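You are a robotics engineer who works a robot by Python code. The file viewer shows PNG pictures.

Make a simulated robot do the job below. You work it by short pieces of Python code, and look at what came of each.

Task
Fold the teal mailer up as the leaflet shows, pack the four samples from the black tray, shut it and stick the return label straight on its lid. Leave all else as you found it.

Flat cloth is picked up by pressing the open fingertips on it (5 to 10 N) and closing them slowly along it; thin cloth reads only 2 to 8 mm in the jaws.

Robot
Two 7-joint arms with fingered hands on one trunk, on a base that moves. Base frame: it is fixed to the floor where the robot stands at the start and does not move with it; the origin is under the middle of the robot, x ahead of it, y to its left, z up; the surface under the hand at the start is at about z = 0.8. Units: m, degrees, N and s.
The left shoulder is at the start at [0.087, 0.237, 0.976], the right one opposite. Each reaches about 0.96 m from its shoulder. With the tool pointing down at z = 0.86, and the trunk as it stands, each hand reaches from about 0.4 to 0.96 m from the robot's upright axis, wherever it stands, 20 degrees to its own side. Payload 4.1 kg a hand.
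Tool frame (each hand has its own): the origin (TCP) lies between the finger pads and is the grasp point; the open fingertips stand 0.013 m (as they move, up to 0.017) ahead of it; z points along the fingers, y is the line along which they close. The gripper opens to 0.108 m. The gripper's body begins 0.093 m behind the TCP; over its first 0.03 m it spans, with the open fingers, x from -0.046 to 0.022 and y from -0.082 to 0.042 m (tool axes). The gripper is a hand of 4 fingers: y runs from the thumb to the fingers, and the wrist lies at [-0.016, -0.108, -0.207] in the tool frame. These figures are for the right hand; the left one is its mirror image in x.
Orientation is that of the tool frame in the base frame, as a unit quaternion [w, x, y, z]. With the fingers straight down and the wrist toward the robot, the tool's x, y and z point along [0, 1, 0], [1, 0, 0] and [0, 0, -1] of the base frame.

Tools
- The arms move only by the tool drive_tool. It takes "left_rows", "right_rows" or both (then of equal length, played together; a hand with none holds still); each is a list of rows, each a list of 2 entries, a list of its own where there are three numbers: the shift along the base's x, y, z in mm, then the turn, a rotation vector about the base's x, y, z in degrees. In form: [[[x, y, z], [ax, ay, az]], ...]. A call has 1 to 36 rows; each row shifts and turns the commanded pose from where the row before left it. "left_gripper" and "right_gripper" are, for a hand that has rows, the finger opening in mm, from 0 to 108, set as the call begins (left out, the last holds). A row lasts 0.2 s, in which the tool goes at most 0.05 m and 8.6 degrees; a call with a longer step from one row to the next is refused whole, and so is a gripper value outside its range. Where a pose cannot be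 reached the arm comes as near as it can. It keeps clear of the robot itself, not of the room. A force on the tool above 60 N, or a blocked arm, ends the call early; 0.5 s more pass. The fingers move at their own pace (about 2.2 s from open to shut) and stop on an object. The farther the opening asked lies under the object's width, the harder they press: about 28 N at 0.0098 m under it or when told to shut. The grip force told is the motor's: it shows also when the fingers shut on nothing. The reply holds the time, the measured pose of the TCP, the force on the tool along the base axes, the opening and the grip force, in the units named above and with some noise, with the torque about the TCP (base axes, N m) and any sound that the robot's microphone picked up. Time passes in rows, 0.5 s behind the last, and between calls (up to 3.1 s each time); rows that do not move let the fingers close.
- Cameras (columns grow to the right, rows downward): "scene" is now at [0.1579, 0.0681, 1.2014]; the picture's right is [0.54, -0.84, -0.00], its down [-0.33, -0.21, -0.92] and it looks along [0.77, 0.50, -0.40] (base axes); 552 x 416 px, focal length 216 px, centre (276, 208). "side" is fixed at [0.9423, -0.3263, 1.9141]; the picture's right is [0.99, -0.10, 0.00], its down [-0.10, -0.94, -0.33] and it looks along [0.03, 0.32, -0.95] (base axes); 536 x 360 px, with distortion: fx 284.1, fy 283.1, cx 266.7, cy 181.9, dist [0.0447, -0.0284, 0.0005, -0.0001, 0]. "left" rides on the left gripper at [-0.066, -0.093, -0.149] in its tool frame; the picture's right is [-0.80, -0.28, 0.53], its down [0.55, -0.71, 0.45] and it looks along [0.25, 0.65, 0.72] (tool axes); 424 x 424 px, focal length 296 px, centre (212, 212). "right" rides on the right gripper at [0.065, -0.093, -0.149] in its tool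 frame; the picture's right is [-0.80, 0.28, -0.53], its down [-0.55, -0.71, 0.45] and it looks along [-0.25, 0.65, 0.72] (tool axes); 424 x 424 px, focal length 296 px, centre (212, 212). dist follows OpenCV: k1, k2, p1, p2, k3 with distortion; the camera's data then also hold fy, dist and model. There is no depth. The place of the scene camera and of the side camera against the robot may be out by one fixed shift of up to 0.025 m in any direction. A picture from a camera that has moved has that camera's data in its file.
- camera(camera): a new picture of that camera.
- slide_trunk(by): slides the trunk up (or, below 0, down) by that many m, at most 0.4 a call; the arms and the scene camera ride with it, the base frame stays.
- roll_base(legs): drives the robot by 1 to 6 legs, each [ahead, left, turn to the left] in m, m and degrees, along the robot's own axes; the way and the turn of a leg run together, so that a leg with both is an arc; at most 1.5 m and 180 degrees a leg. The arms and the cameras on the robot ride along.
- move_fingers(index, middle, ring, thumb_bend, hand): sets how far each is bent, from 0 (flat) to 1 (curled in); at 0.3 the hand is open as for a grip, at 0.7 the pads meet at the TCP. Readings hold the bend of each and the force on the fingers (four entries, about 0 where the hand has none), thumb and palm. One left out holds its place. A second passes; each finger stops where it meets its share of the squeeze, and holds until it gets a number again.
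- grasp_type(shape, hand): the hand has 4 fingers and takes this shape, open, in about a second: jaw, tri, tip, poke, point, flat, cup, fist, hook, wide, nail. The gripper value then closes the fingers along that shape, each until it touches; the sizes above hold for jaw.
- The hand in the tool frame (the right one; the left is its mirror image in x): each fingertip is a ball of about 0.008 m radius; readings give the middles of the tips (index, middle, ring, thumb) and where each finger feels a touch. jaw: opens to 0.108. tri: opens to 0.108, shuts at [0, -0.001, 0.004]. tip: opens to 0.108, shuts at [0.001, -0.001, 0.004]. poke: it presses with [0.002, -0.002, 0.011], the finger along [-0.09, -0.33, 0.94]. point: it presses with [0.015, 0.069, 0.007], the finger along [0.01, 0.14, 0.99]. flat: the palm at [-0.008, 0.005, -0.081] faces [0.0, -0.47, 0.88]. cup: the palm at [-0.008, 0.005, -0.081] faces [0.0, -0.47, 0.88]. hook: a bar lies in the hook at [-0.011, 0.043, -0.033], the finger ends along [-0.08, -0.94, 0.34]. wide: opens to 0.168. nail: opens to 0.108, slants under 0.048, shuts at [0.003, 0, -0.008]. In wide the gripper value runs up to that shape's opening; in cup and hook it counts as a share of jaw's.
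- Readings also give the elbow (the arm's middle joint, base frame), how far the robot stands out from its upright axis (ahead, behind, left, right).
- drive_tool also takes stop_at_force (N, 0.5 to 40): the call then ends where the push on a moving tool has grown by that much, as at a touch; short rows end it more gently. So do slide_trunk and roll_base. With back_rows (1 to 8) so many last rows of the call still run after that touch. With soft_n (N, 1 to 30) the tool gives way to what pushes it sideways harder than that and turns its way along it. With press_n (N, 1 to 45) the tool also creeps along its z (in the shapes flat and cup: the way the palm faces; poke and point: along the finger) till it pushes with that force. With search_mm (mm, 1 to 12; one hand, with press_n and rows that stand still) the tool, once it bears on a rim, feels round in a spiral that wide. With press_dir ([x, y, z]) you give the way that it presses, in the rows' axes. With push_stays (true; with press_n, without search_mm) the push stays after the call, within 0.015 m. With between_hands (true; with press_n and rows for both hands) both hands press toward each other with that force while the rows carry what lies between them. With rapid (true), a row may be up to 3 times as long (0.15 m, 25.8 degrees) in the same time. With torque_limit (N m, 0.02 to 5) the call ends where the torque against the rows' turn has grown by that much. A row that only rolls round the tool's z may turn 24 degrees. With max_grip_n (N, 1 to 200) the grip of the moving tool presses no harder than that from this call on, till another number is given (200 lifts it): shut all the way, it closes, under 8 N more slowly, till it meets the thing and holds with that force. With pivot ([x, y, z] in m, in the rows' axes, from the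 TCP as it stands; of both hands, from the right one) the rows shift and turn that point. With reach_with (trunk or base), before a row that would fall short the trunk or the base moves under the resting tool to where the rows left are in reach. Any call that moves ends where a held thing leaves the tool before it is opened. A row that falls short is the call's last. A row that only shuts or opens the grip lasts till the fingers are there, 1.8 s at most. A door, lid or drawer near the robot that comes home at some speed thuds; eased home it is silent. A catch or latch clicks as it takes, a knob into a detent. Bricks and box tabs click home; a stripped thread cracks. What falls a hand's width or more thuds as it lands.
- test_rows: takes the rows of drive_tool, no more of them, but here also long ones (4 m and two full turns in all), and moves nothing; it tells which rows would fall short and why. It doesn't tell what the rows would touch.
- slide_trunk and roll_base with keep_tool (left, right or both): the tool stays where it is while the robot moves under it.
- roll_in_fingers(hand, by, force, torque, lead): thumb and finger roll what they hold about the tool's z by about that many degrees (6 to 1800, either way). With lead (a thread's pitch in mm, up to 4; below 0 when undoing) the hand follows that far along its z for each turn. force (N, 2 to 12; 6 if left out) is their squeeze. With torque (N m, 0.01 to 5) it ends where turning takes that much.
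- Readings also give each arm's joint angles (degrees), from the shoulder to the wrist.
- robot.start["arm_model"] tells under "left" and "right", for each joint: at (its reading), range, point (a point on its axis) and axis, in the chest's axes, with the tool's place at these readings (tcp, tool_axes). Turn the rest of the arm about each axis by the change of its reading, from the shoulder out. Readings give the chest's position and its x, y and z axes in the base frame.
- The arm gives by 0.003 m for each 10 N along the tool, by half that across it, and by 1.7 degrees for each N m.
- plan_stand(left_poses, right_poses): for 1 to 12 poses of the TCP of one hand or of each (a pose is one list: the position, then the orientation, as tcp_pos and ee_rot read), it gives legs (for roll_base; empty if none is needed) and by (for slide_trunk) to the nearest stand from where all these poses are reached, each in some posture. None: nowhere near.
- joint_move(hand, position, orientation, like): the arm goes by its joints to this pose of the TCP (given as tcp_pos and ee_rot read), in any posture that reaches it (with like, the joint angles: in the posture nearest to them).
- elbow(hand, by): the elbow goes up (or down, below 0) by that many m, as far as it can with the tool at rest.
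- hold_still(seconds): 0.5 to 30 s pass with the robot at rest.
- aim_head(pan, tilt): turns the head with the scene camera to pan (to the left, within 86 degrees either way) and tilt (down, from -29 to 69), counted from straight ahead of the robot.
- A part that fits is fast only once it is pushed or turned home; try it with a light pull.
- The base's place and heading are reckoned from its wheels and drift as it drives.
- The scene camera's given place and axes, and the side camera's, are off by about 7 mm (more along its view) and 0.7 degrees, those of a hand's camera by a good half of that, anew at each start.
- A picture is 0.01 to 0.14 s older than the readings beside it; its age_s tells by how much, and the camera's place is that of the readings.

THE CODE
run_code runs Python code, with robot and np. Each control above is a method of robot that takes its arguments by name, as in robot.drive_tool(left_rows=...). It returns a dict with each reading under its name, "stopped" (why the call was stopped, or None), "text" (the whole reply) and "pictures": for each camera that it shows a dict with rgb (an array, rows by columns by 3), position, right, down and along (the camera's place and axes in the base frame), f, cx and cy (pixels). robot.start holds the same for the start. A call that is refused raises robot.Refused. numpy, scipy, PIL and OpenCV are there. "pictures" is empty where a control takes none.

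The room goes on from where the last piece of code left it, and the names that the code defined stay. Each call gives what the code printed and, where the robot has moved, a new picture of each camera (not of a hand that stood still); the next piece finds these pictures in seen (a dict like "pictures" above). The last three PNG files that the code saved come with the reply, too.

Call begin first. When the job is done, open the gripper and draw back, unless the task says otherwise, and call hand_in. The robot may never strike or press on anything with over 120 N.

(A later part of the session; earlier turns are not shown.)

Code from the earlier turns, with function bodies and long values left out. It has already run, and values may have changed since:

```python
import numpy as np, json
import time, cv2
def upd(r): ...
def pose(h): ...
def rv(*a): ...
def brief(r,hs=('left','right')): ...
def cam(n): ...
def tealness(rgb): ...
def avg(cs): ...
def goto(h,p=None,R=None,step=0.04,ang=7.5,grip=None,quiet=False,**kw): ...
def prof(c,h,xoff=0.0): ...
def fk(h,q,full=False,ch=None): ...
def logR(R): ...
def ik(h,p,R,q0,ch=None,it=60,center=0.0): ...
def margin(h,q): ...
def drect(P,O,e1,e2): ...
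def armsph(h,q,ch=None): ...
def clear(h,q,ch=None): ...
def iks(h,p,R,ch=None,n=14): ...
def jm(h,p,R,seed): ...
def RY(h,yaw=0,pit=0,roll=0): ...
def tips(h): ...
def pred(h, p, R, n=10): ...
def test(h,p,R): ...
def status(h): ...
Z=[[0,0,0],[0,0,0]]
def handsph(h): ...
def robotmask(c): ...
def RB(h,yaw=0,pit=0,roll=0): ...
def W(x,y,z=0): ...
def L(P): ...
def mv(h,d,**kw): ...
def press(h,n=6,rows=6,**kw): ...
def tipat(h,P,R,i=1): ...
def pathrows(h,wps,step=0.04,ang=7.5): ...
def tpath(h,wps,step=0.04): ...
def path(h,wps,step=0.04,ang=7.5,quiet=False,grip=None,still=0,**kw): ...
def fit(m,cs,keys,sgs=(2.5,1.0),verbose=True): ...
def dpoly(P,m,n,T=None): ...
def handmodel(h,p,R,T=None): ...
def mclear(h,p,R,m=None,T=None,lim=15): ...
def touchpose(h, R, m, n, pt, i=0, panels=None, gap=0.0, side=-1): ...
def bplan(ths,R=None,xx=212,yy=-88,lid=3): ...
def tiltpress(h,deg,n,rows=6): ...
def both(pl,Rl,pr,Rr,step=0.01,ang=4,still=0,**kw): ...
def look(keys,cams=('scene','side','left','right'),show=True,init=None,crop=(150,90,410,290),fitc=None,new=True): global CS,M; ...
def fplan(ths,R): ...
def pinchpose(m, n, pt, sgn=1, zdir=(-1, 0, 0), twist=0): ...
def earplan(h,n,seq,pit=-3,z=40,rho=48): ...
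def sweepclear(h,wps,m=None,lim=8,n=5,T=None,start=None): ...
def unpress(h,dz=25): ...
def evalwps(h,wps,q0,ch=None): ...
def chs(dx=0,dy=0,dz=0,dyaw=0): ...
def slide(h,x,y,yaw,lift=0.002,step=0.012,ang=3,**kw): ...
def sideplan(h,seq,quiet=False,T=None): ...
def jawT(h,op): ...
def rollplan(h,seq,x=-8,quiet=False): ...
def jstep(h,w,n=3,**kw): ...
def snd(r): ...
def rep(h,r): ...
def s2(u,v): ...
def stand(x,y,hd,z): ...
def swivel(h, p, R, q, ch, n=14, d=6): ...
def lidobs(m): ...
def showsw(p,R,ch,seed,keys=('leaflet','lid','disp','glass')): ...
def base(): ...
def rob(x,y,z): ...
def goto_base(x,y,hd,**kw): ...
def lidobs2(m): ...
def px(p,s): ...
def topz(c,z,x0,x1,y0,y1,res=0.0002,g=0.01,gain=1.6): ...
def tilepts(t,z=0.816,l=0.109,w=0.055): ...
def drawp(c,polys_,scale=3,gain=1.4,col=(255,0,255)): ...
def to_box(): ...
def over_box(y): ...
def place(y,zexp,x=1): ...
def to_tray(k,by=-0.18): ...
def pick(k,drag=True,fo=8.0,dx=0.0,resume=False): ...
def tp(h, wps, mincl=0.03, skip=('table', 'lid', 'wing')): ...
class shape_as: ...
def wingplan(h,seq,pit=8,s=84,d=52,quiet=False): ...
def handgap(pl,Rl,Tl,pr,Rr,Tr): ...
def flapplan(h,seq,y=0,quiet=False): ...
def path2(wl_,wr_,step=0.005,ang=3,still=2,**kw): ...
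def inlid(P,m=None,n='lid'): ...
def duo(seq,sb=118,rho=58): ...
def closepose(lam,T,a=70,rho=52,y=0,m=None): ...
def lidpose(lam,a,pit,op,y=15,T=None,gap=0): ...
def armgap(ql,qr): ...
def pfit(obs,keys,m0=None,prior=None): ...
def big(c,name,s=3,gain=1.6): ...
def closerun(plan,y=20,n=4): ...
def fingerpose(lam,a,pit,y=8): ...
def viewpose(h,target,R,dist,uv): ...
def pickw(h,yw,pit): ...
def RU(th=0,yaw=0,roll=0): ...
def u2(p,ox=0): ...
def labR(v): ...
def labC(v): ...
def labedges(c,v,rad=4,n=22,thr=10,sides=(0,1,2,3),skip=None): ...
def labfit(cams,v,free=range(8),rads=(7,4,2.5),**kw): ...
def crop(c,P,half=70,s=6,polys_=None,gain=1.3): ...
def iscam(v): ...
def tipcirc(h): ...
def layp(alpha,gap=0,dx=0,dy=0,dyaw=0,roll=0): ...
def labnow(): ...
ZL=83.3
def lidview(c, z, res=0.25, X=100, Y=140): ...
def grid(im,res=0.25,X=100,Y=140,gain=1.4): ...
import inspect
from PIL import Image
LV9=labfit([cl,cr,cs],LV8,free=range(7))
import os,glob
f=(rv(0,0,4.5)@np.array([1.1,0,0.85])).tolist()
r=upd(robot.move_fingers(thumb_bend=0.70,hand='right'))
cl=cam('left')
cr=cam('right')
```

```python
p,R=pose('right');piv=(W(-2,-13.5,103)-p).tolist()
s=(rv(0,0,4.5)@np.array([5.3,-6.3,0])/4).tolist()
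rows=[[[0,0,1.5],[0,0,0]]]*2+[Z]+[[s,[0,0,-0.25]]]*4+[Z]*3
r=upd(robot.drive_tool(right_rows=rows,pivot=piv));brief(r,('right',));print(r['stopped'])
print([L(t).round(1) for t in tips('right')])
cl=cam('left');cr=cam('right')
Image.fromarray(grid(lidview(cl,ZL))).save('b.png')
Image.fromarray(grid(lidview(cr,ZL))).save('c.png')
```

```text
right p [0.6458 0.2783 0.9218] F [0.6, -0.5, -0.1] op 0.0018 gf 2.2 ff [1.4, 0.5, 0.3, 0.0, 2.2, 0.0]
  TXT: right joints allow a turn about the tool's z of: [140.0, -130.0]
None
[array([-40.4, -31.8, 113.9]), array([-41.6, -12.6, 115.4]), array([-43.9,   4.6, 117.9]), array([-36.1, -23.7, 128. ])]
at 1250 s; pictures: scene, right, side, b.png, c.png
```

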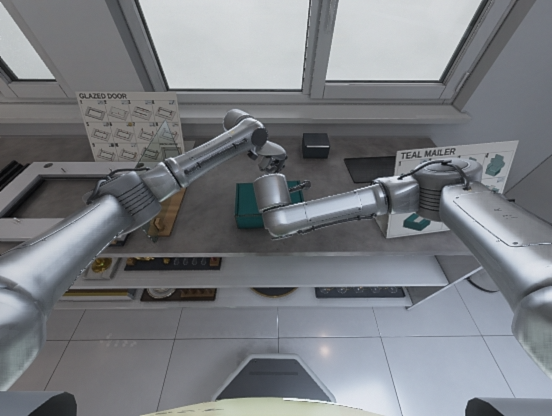

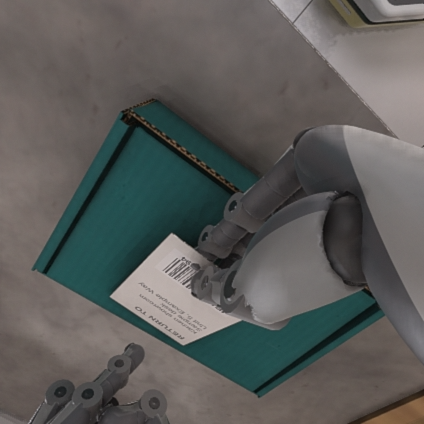

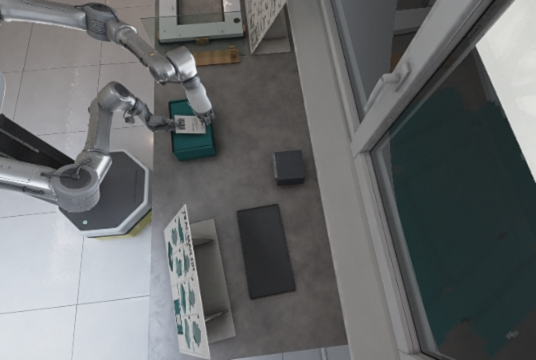

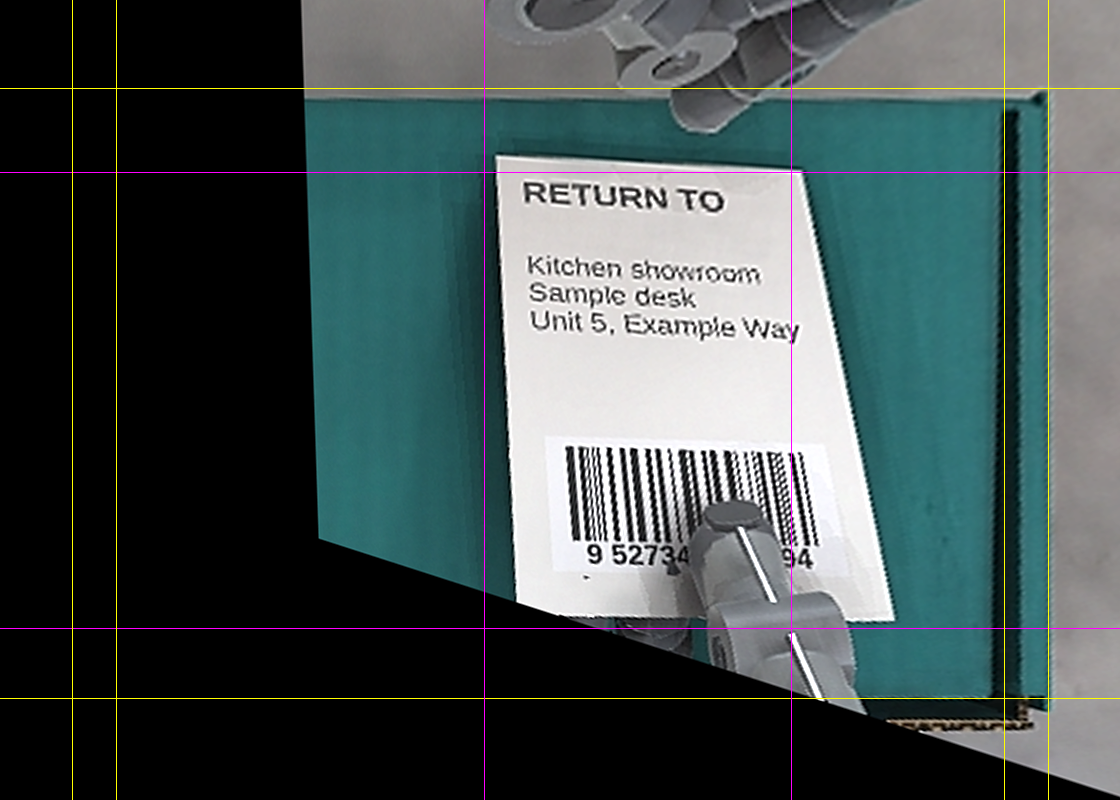

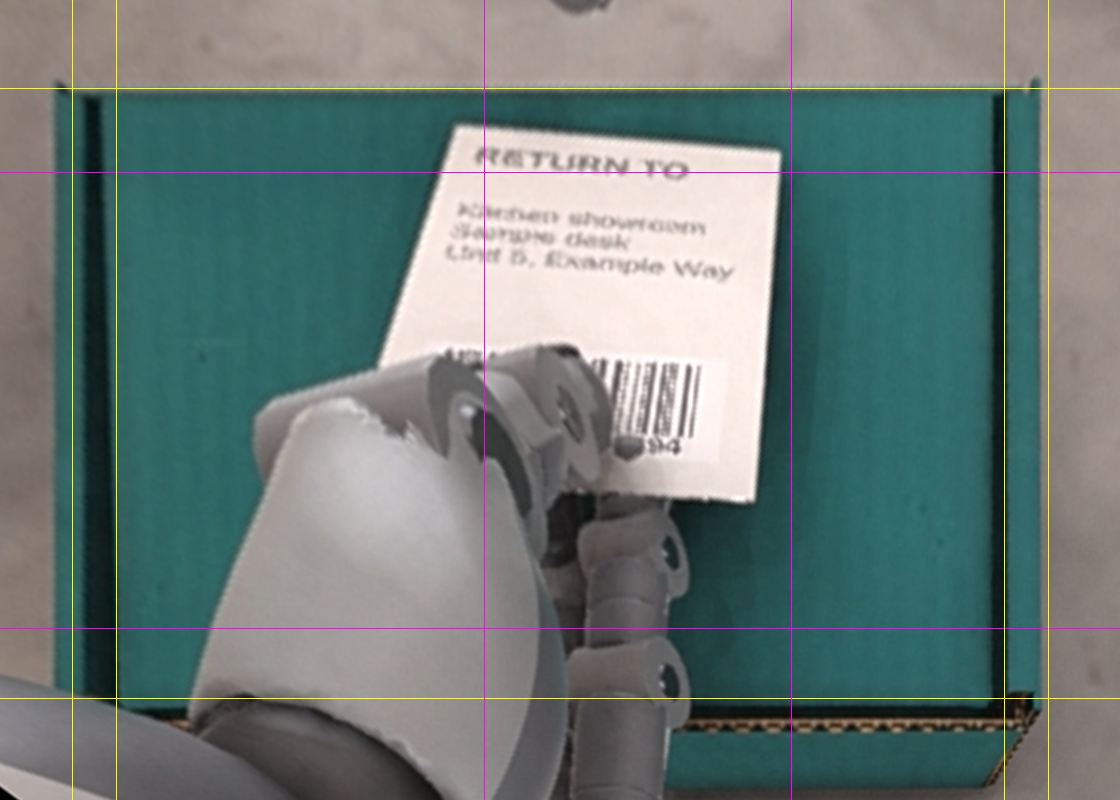

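```python
v=LV9.copy();v[:3]=W(2,-19,106)*1000;v[3]=3;v[4]=17;v[5]=3.5;v[6]=113
Image.fromarray(np.array(drawp(cl,[labC(v)],2,1.3)) if not isinstance(drawp(cl,[labC(v)],2,1.3),np.ndarray) else drawp(cl,[labC(v)],2,1.3)).save('a.png')
LV11=labfit([cl,cr],v,free=range(7),rads=(10,7,4,2.5))
print([ (L(c)).round(1) for c in labC(LV11)])
LV11b=labfit([cl],LV11,free=range(6),rads=(4,2.5))
print([ (L(c)).round(1) for c in labC(LV11b)])
# triangulate the two far corners from the rectified pictures
def rp(u,v_,z=ZL): return W(100-v_*0.25,140-u*0.25,z)
def tri2(P1,P2):
    a=np.array(cl['position']);b=np.array(cr['position']);d1=P1-a;d2=P2-b
    t=np.linalg.lstsq(np.c_[d1,-d2],b-a,rcond=None)[0];A=a+d1*t[0];B=b+d2*t[1];return L((A+B)/2).round(1),round(np.linalg.norm(A-B)*1000,1)
print(tri2(rp(497,156),rp(456,124)),tri2(rp(802,170),rp(781,151)),tri2(rp(895,621),rp(755,501)))
print('box corner',tri2(rp(1003,100),rp(993,94)))
```

```text
[690.09, 284.02, 910.07, 5.24, 18.18, 6.17, 110.82, 76.9] n [77, 52] mad 0.35
[array([55.7, 18.4, 96.7]), array([ 53.8, -58.1,  88.9]), array([-51.5, -58.9, 123.4]), array([-49.5,  17.6, 131.3])]
[690.26, 283.45, 908.24, 5.24, 17.22, 5.21, 110.82, 76.9] n [76] mad 0.25
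[array([55.9, 17.9, 95.2]), array([ 54.4, -58.7,  88.5]), array([-51.4, -59.5, 121.3]), array([-50. ,  17.1, 128. ])]
(array([53.6, 17.8, 97.3]), np.float64(1.1)) (array([ 53.6, -56.4,  91.3]), np.float64(0.3)) (array([-51.7, -56.3, 126.3]), np.float64(1.7))
box corner (array([  72.8, -107.9,   86.7]), np.float64(0.6))
at 1250 s; pictures: a.png
```

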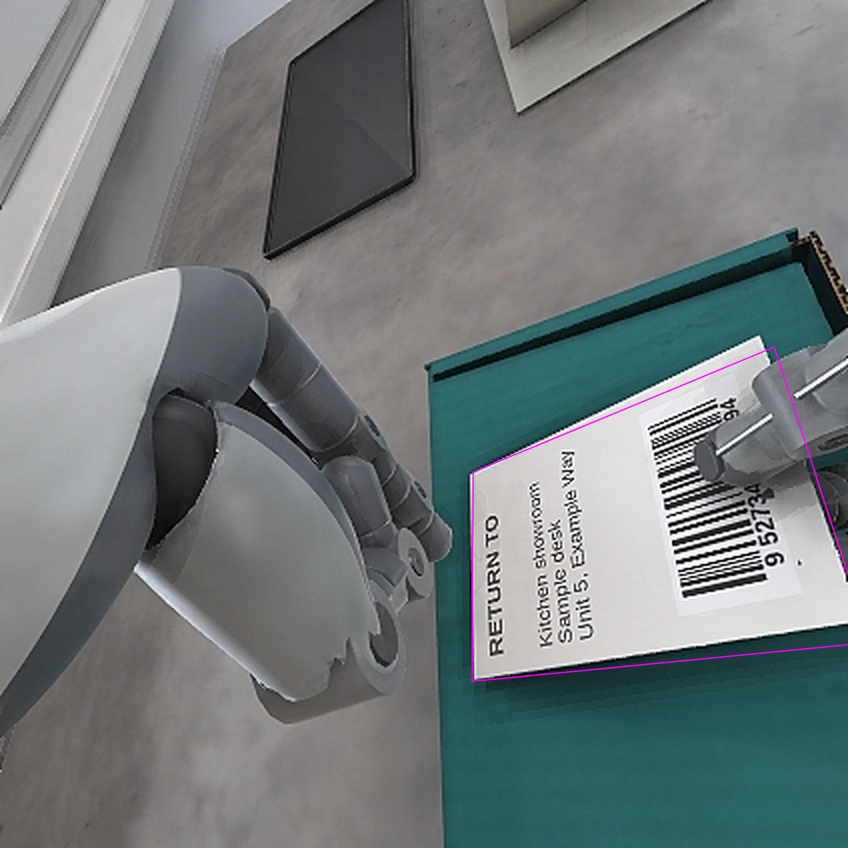

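```python
ax=labR(LV11)[:,0];ay=rv(0,0,4.5)[:,1]
w=(-3.5*ax+2.0*ay)/4
rows=[[[0.2,0,-0.4],w.tolist()]]*4+[Z]*3
r=upd(robot.drive_tool(right_rows=rows,stop_at_force=3));brief(r,('right',));print(r['stopped'])
print([L(t).round(1) for t in tips('right')])
cl=cam('left');cr=cam('right')
v=LV11.copy();v[4]+=2;v[5]-=3.5;v[2]-=3
LV12=labfit([cl,cr],v,free=range(7),rads=(7,4,2.5))
print([ (L(c)).round(1) for c in labC(LV12)])
Image.fromarray(grid(lidview(cl,ZL))).save('b.png')
Image.fromarray(grid(lidview(cr,ZL))).save('c.png')
```

```text
right p [0.6456 0.2781 0.9209] F [0.1, 0.3, 0.2] op 0.0018 gf 2.4 ff [1.4, 0.6, 0.3, 0.0, 2.3, 0.1]
  TXT: right joints allow a turn about the tool's z of: [140.0, -130.0]
None
[array([-40.7, -32.4, 113.5]), array([-42.3, -13.1, 113.9]), array([-44.9,   4.1, 115.5]), array([-36.1, -23.4, 127. ])]
[690.37, 284.13, 907.61, 4.19, 19.46, -0.85, 109.96, 76.9] n [64, 72] mad 0.36
[array([54.4, 17.8, 88.8]), array([ 54. , -59.1,  89.8]), array([-49.7, -58. , 126.5]), array([-49.2,  18.9, 125.4])]
at 1252 s; pictures: scene, right, side, b.png, c.png
```

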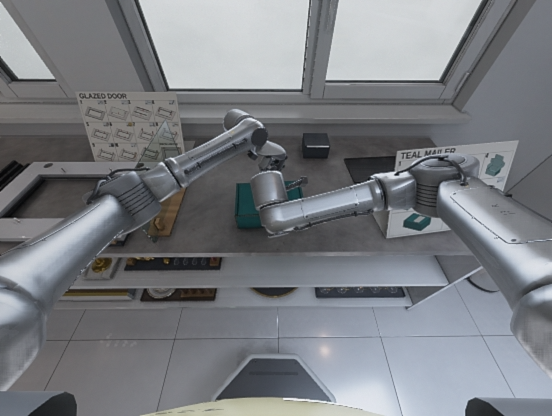

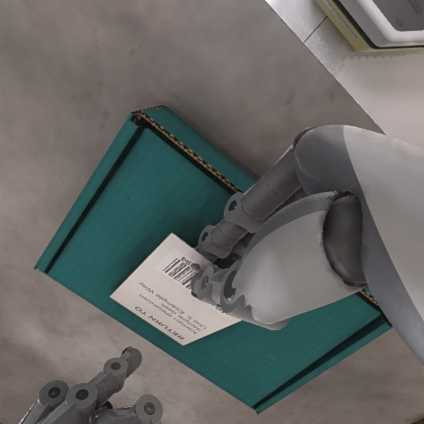

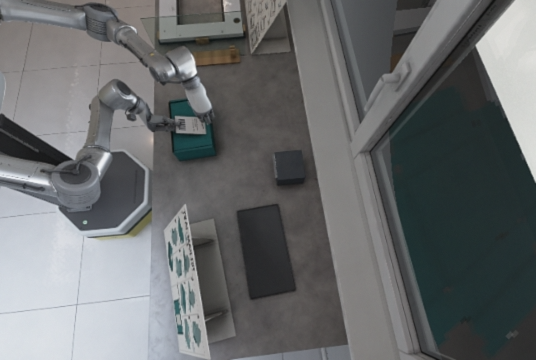

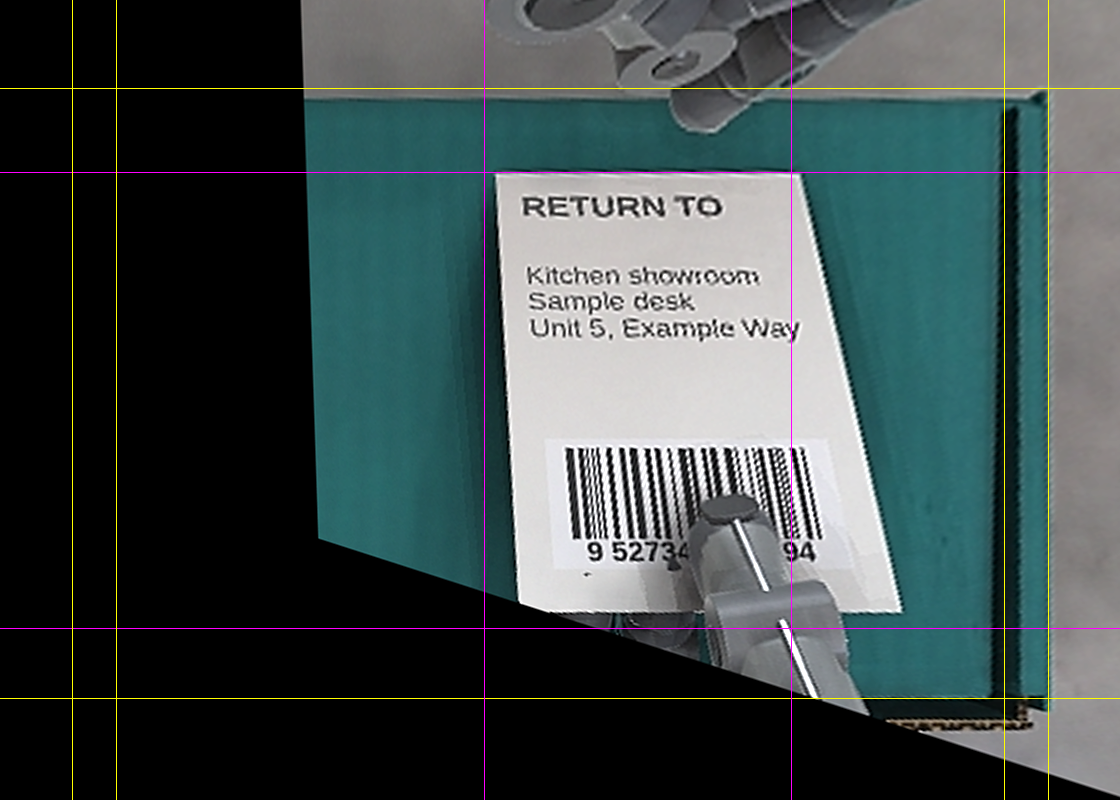

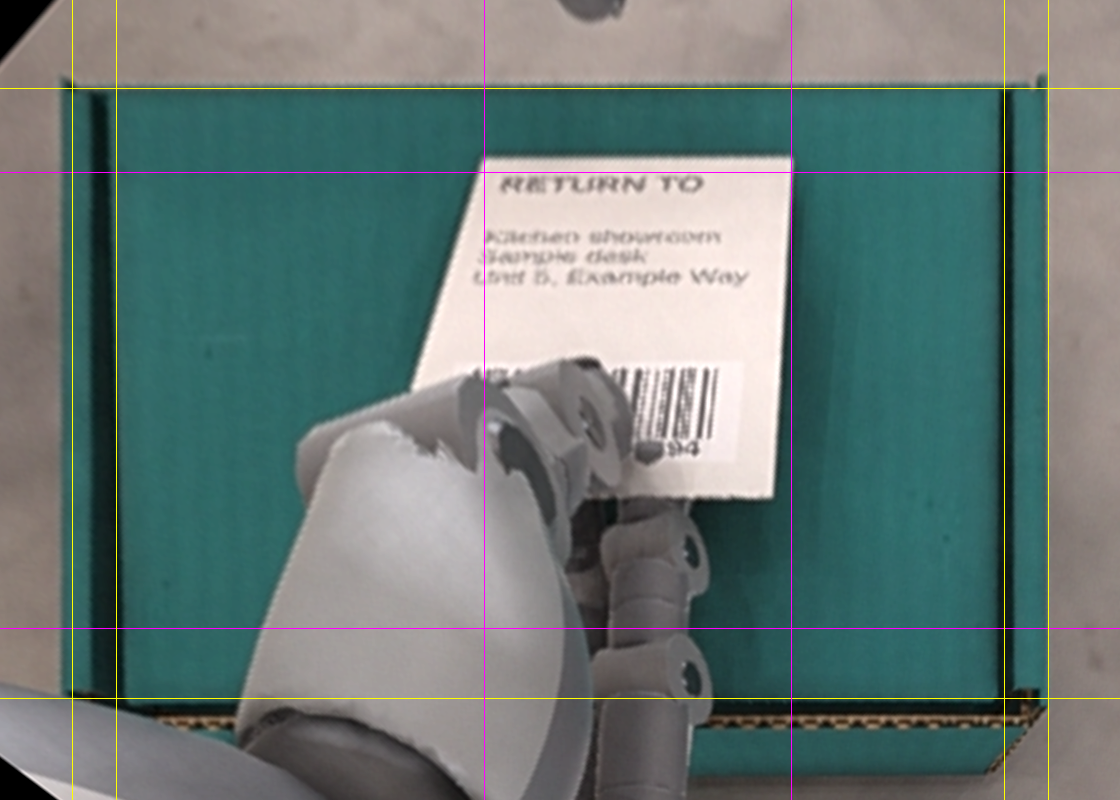

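```python
r=upd(robot.drive_tool(right_rows=[[[0,0,-0.6],[0,0,0]]]*2+[Z]*2));brief(r,('right',))
for b in (0.685,0.66,0.55):
    r=upd(robot.move_fingers(thumb_bend=b,hand='right'));brief(r,('right',));print(r['right_bend'],r['stopped'])
print([L(t).round(1) for t in tips('right')])
cl=cam('left');cr=cam('right')
Image.fromarray(grid(lidview(cl,ZL))).save('b.png')
Image.fromarray(grid(lidview(cr,ZL))).save('c.png')
```

```text
right p [0.6446 0.2777 0.9192] F [-0.4, -0.7, 0.3] op 0.0018 gf 2.3 ff [1.4, 0.6, 0.3, 0.1, 2.3, 0.0]
  TXT: right joints allow a turn about the tool's z of: [140.0, -130.0]
right p [0.6447 0.2777 0.9192] F [-0.4, 0.2, 0.2] op 0.0057 gf 0.0 ff [0.0, 0.0, 0.0, 0.0, 0.1, 0.0]
[0.67, 0.71, 0.71, 0.68] None
right p [0.6447 0.2777 0.9192] F [-0.2, -1.1, 0.0] op 0.0082 gf 0.0 ff [0.0, 0.0, 0.0, 0.1, 0.0, 0.0]
[0.67, 0.71, 0.71, 0.66] None
right p [0.6446 0.2777 0.9192] F [0.2, 0.0, 0.1] op 0.0232 gf 0.1 ff [0.1, 0.1, 0.0, 0.0, 0.1, 0.1]
[0.67, 0.71, 0.71, 0.55] None
[array([-42. , -31.7, 111.3]), array([-43.3, -13.4, 112.2]), array([-45.8,   3.8, 113.8]), array([-28.7, -17.9, 144.2])]
at 1255 s; pictures: scene, right, side, b.png, c.png
```

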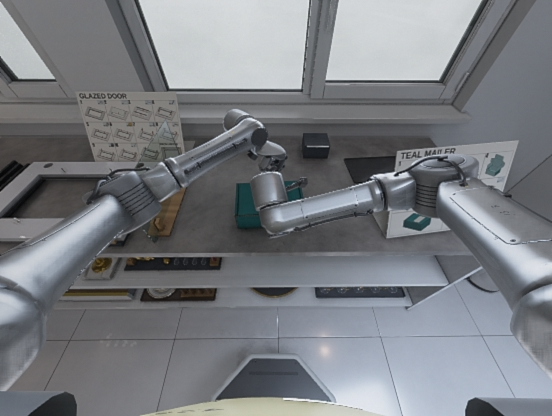

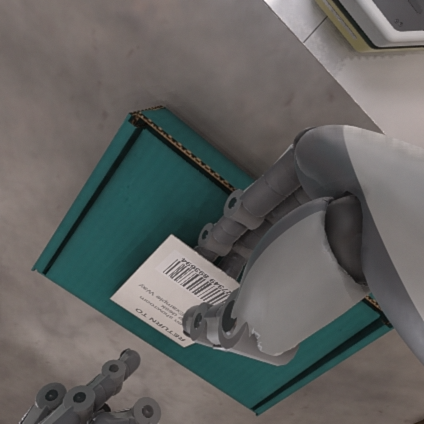

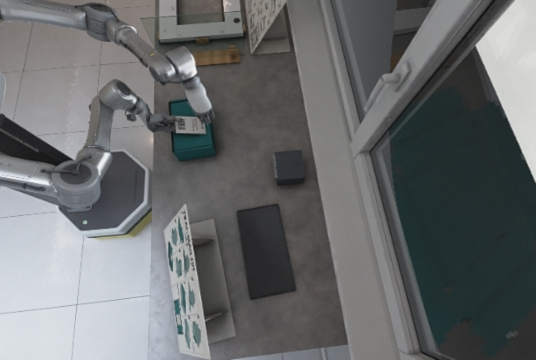

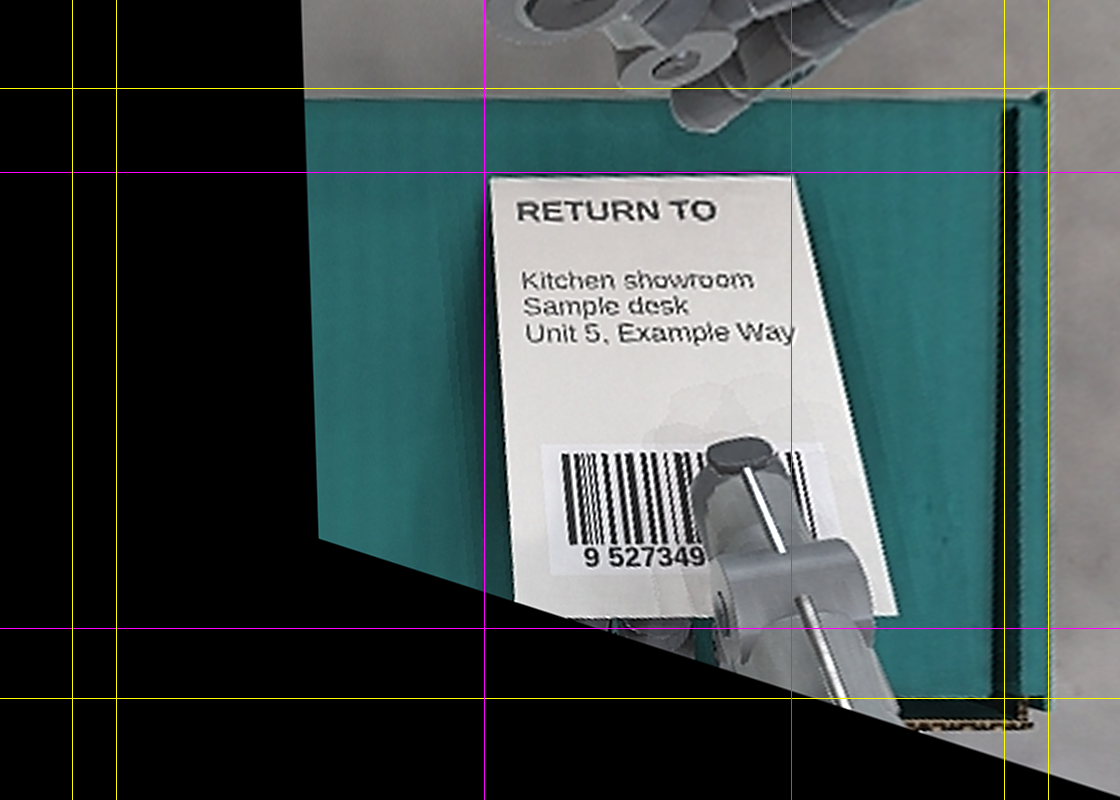

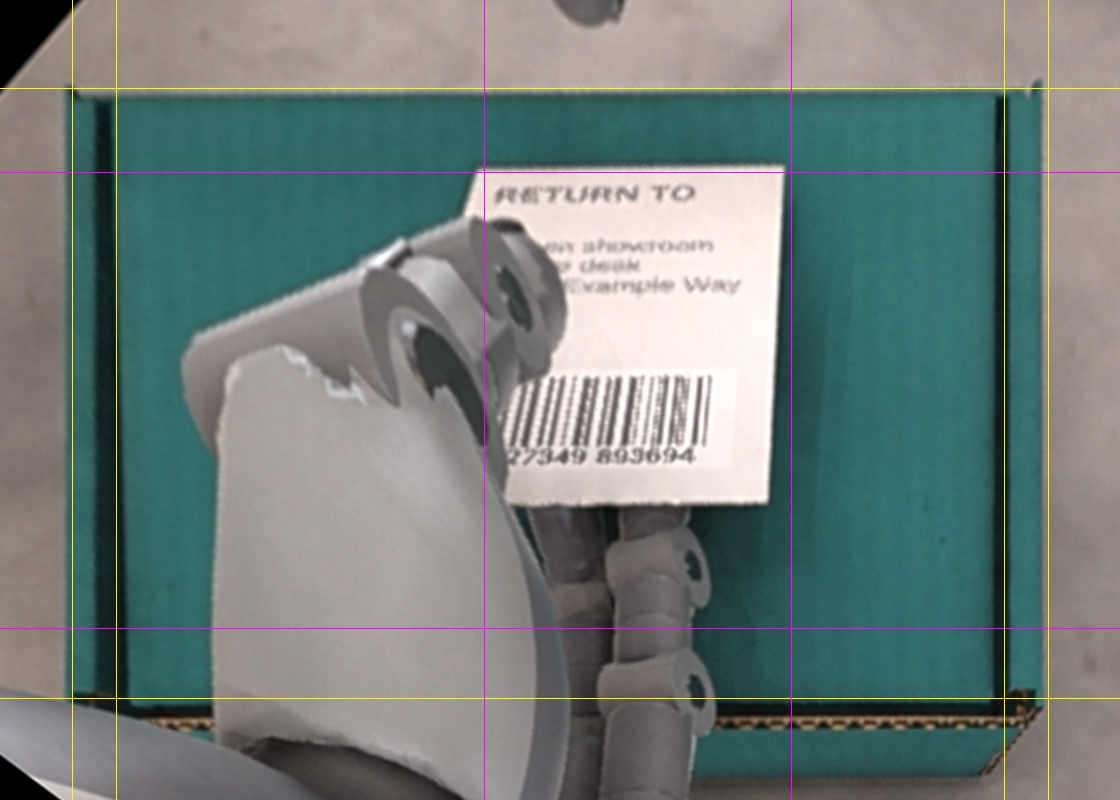

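```python
d=(rv(0,0,4.5)@np.array([-2.0,0,-0.55])).tolist()
r=upd(robot.drive_tool(right_rows=[[d,[0,0,0]]]*5+[Z]*2,stop_at_force=3));brief(r,('right',));print(r['stopped'])
print([L(t).round(1) for t in tips('right')])
cl=cam('left');cr=cam('right')
Image.fromarray(grid(lidview(cl,ZL))).save('b.png')
Image.fromarray(grid(lidview(cr,ZL))).save('c.png')
```

```text
right p [0.6342 0.2774 0.9155] F [0.1, 0.3, 0.0] op 0.0233 gf 0.0 ff [0.0, 0.0, 0.1, 0.0, 0.1, 0.1]
  TXT: right joints allow a turn about the tool's z of: [150.0, -130.0]
None
[array([-52.4, -31.1, 107.6]), array([-53.7, -12.9, 108.5]), array([-56.2,   4.3, 110.1]), array([-39.1, -17.3, 140.5])]
at 1257 s; pictures: scene, right, side, b.png, c.png
```

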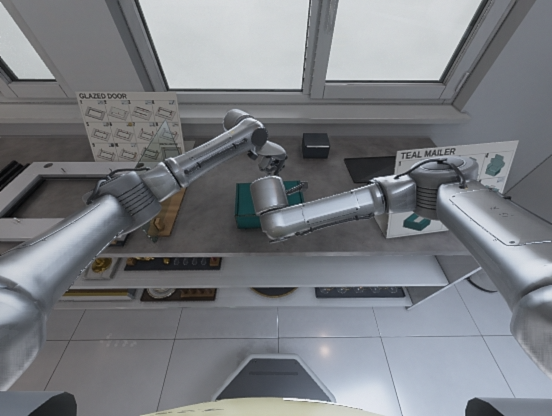

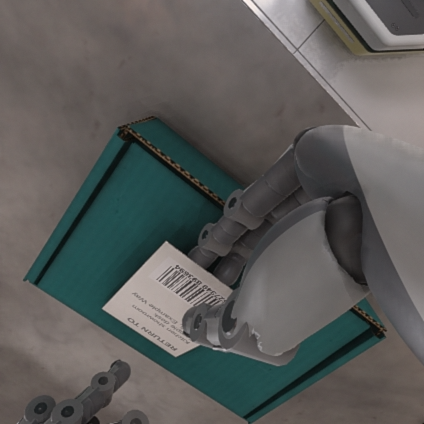

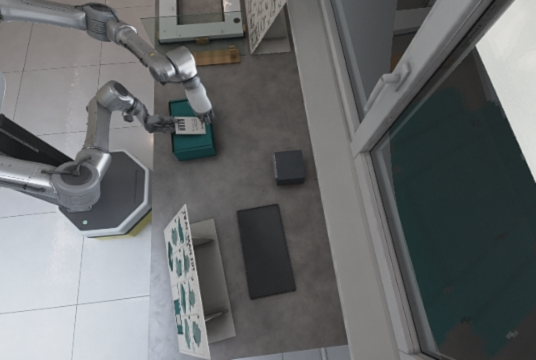

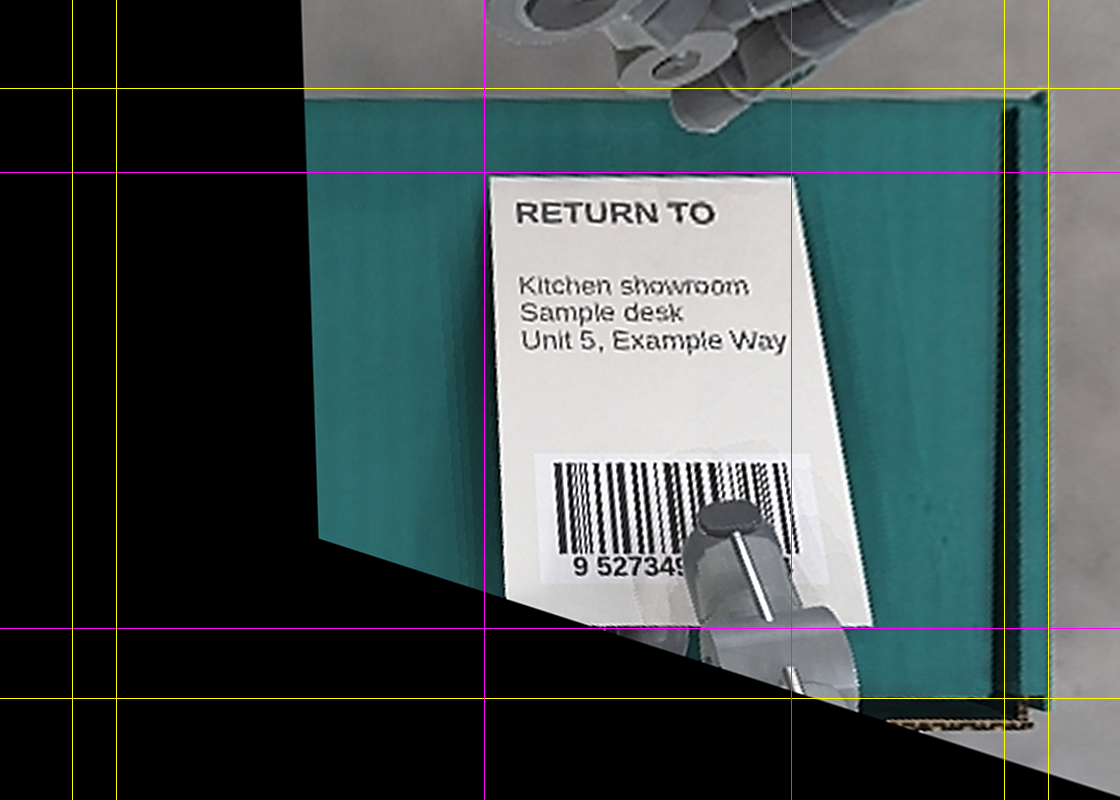

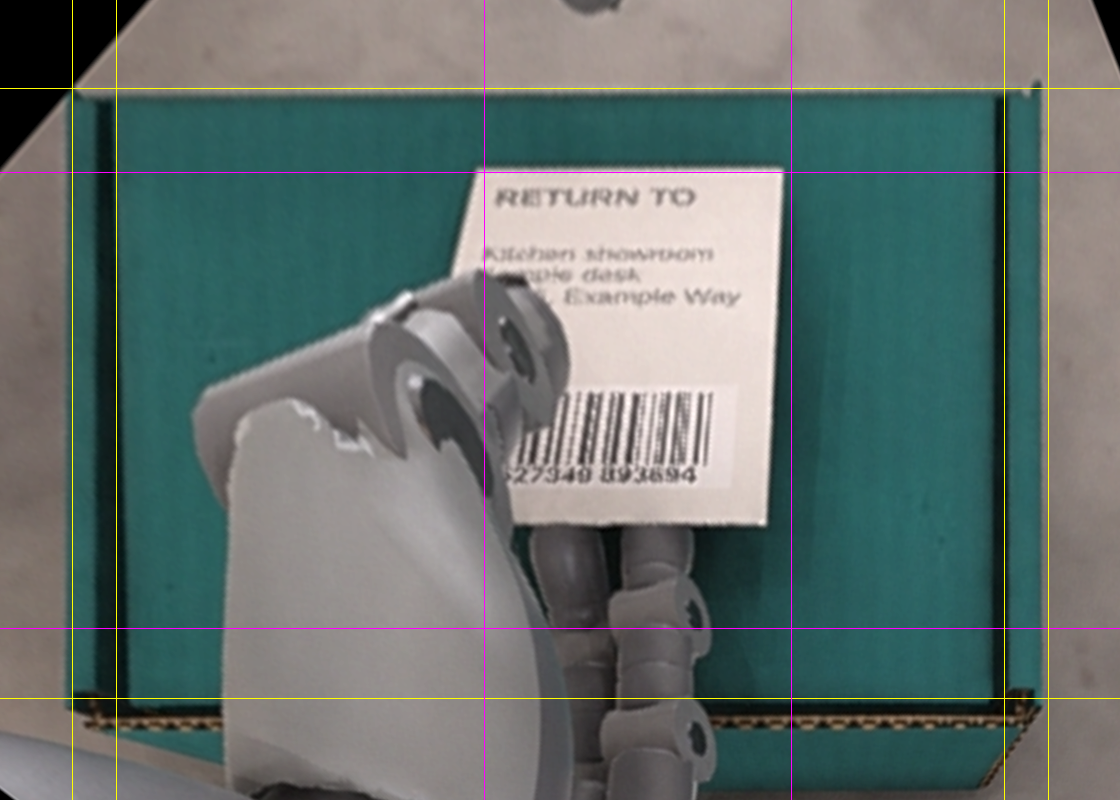

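```python
d=(rv(0,0,4.5)@np.array([-1.0,0,-0.25])).tolist()
r=upd(robot.drive_tool(right_rows=[[d,[0,0,0]]]*16+[Z]*2,stop_at_force=3));brief(r,('right',));print(r['stopped'],snd(r))
print([L(t).round(1) for t in tips('right')])
cl=cam('left');cr=cam('right')
Image.fromarray(grid(lidview(cl,ZL))).save('b.png')
Image.fromarray(grid(lidview(cr,ZL))).save('c.png')
```

```text
right p [0.6203 0.2747 0.9141] F [0.6, 0.5, 0.9] op 0.0233 gf 0.0 ff [0.1, 0.0, 0.0, 0.0, 0.0, 0.1]
  TXT: right joints allow a turn about the tool's z of: [150.0, -120.0]
None []
[array([-66.5, -32.6, 106.2]), array([-67.8, -14.4, 107.1]), array([-70.3,   2.8, 108.7]), array([-53.2, -18.8, 139.1])]
at 1261 s; pictures: scene, right, side, b.png, c.png
```

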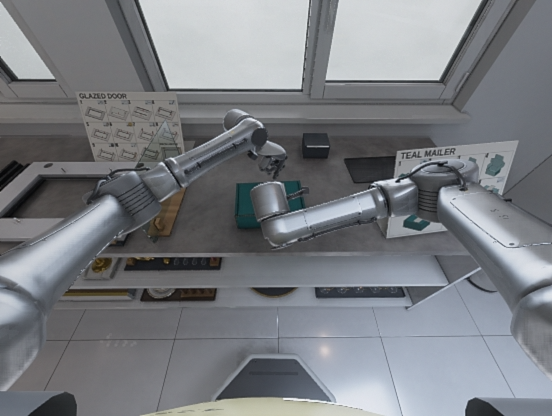

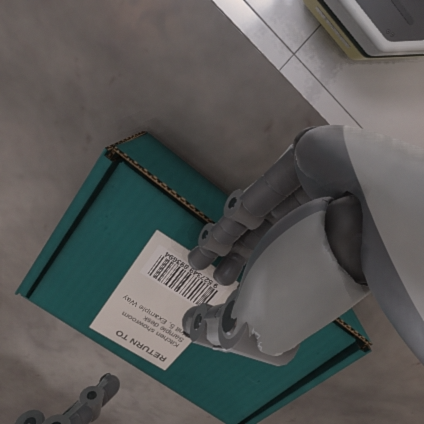

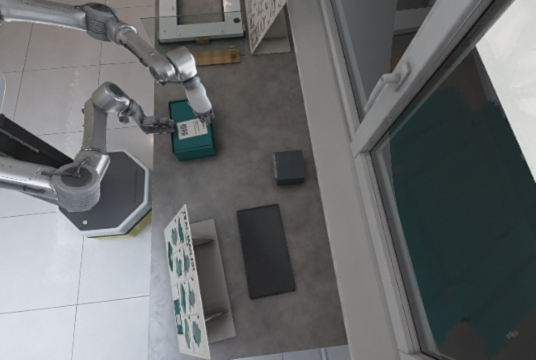

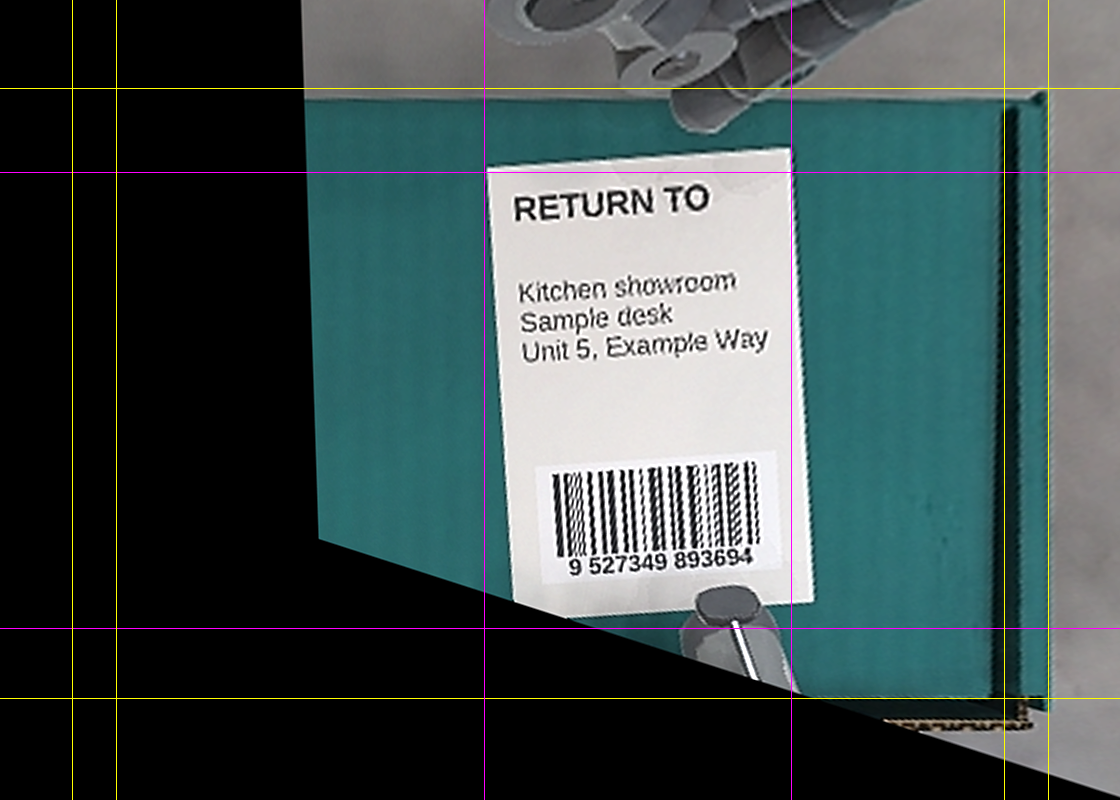

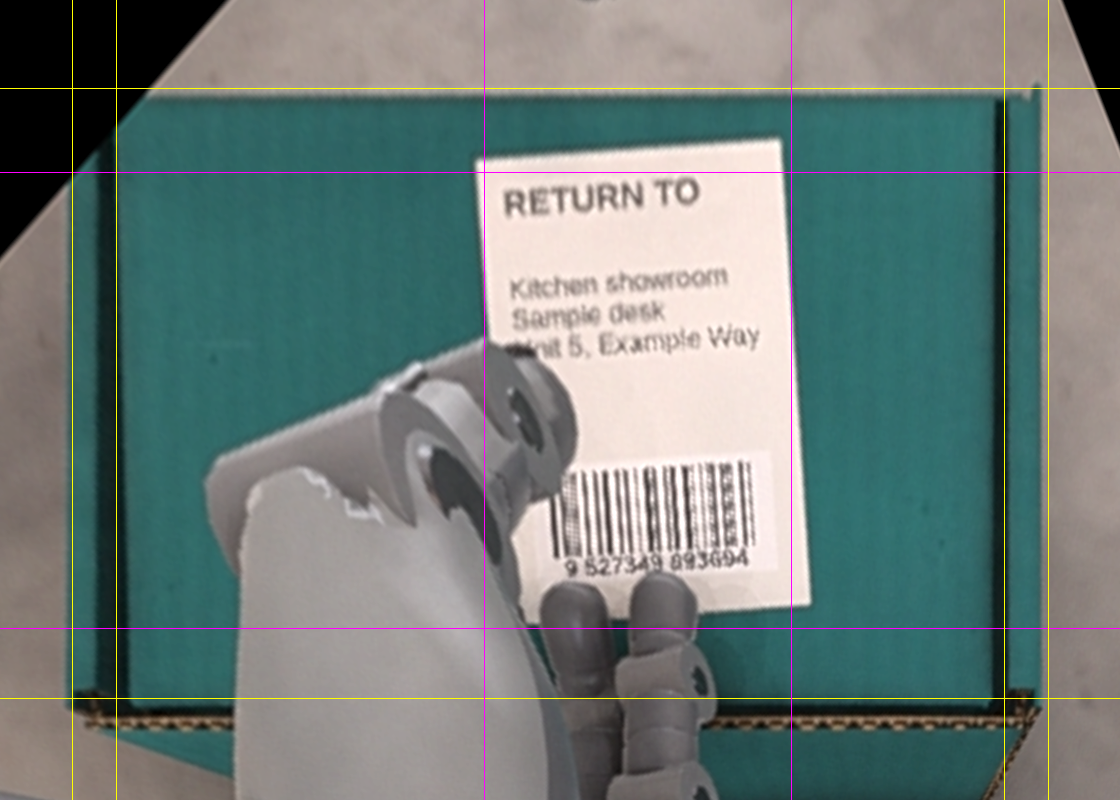

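```python
p,R=pose('right')
wp=[(p+rv(0,0,4.5)@np.array([-0.025,0,0.012]),R),(p+rv(0,0,4.5)@np.array([-0.06,0,0.03]),R)]
assert tp('right',wp)
r=path('right',wp,step=0.01,stop_at_force=4)
p,R=pose('left');wp=[(p+[0,0,0.02],R)]
r=path('left',wp,step=0.01)
r=upd(robot.grasp_type(shape='nail',hand='left'));brief(r,('left',))
r=upd(robot.drive_tool(left_rows=[Z]*8,left_gripper=30));brief(r,('left',));print(r['left_fingertips'],r['left_bend'])
cl=cam('left');cr=cam('right')
Image.fromarray(cv2.resize(np.clip(cl['rgb']*1.5,0,255).astype(np.uint8),None,fx=2.4,fy=2.4,interpolation=cv2.INTER_CUBIC)).save('a.png')
Image.fromarray(cv2.resize(np.clip(cr['rgb']*1.3,0,255).astype(np.uint8),None,fx=2.4,fy=2.4,interpolation=cv2.INTER_CUBIC)).save('b.png')
Image.fromarray(grid(lidview(cl,ZL))).save('c.png')
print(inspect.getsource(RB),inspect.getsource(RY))
```

```text
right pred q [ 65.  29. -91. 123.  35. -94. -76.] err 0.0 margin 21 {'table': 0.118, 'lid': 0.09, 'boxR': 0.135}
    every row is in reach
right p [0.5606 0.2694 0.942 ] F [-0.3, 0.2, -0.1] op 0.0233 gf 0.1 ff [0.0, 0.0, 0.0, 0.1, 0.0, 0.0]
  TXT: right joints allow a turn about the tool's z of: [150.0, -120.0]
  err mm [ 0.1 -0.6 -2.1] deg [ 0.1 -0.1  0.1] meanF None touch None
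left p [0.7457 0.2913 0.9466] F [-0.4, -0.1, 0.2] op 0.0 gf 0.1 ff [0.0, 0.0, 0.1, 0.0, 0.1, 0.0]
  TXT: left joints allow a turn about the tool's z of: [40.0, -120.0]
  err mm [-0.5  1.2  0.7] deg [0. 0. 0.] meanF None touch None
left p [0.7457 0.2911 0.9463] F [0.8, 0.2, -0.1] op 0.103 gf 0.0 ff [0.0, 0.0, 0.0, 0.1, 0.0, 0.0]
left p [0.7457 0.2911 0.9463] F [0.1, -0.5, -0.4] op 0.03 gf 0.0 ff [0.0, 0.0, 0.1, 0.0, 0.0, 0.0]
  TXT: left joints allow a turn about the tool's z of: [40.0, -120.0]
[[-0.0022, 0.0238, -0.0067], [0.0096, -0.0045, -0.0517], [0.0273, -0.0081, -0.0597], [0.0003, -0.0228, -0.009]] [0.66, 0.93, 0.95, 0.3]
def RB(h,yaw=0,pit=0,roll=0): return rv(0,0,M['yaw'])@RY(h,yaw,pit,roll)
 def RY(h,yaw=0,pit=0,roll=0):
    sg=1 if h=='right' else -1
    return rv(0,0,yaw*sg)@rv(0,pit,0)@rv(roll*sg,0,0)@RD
at 1269 s; pictures: scene, right, left, side, a.png, b.png, c.png
```

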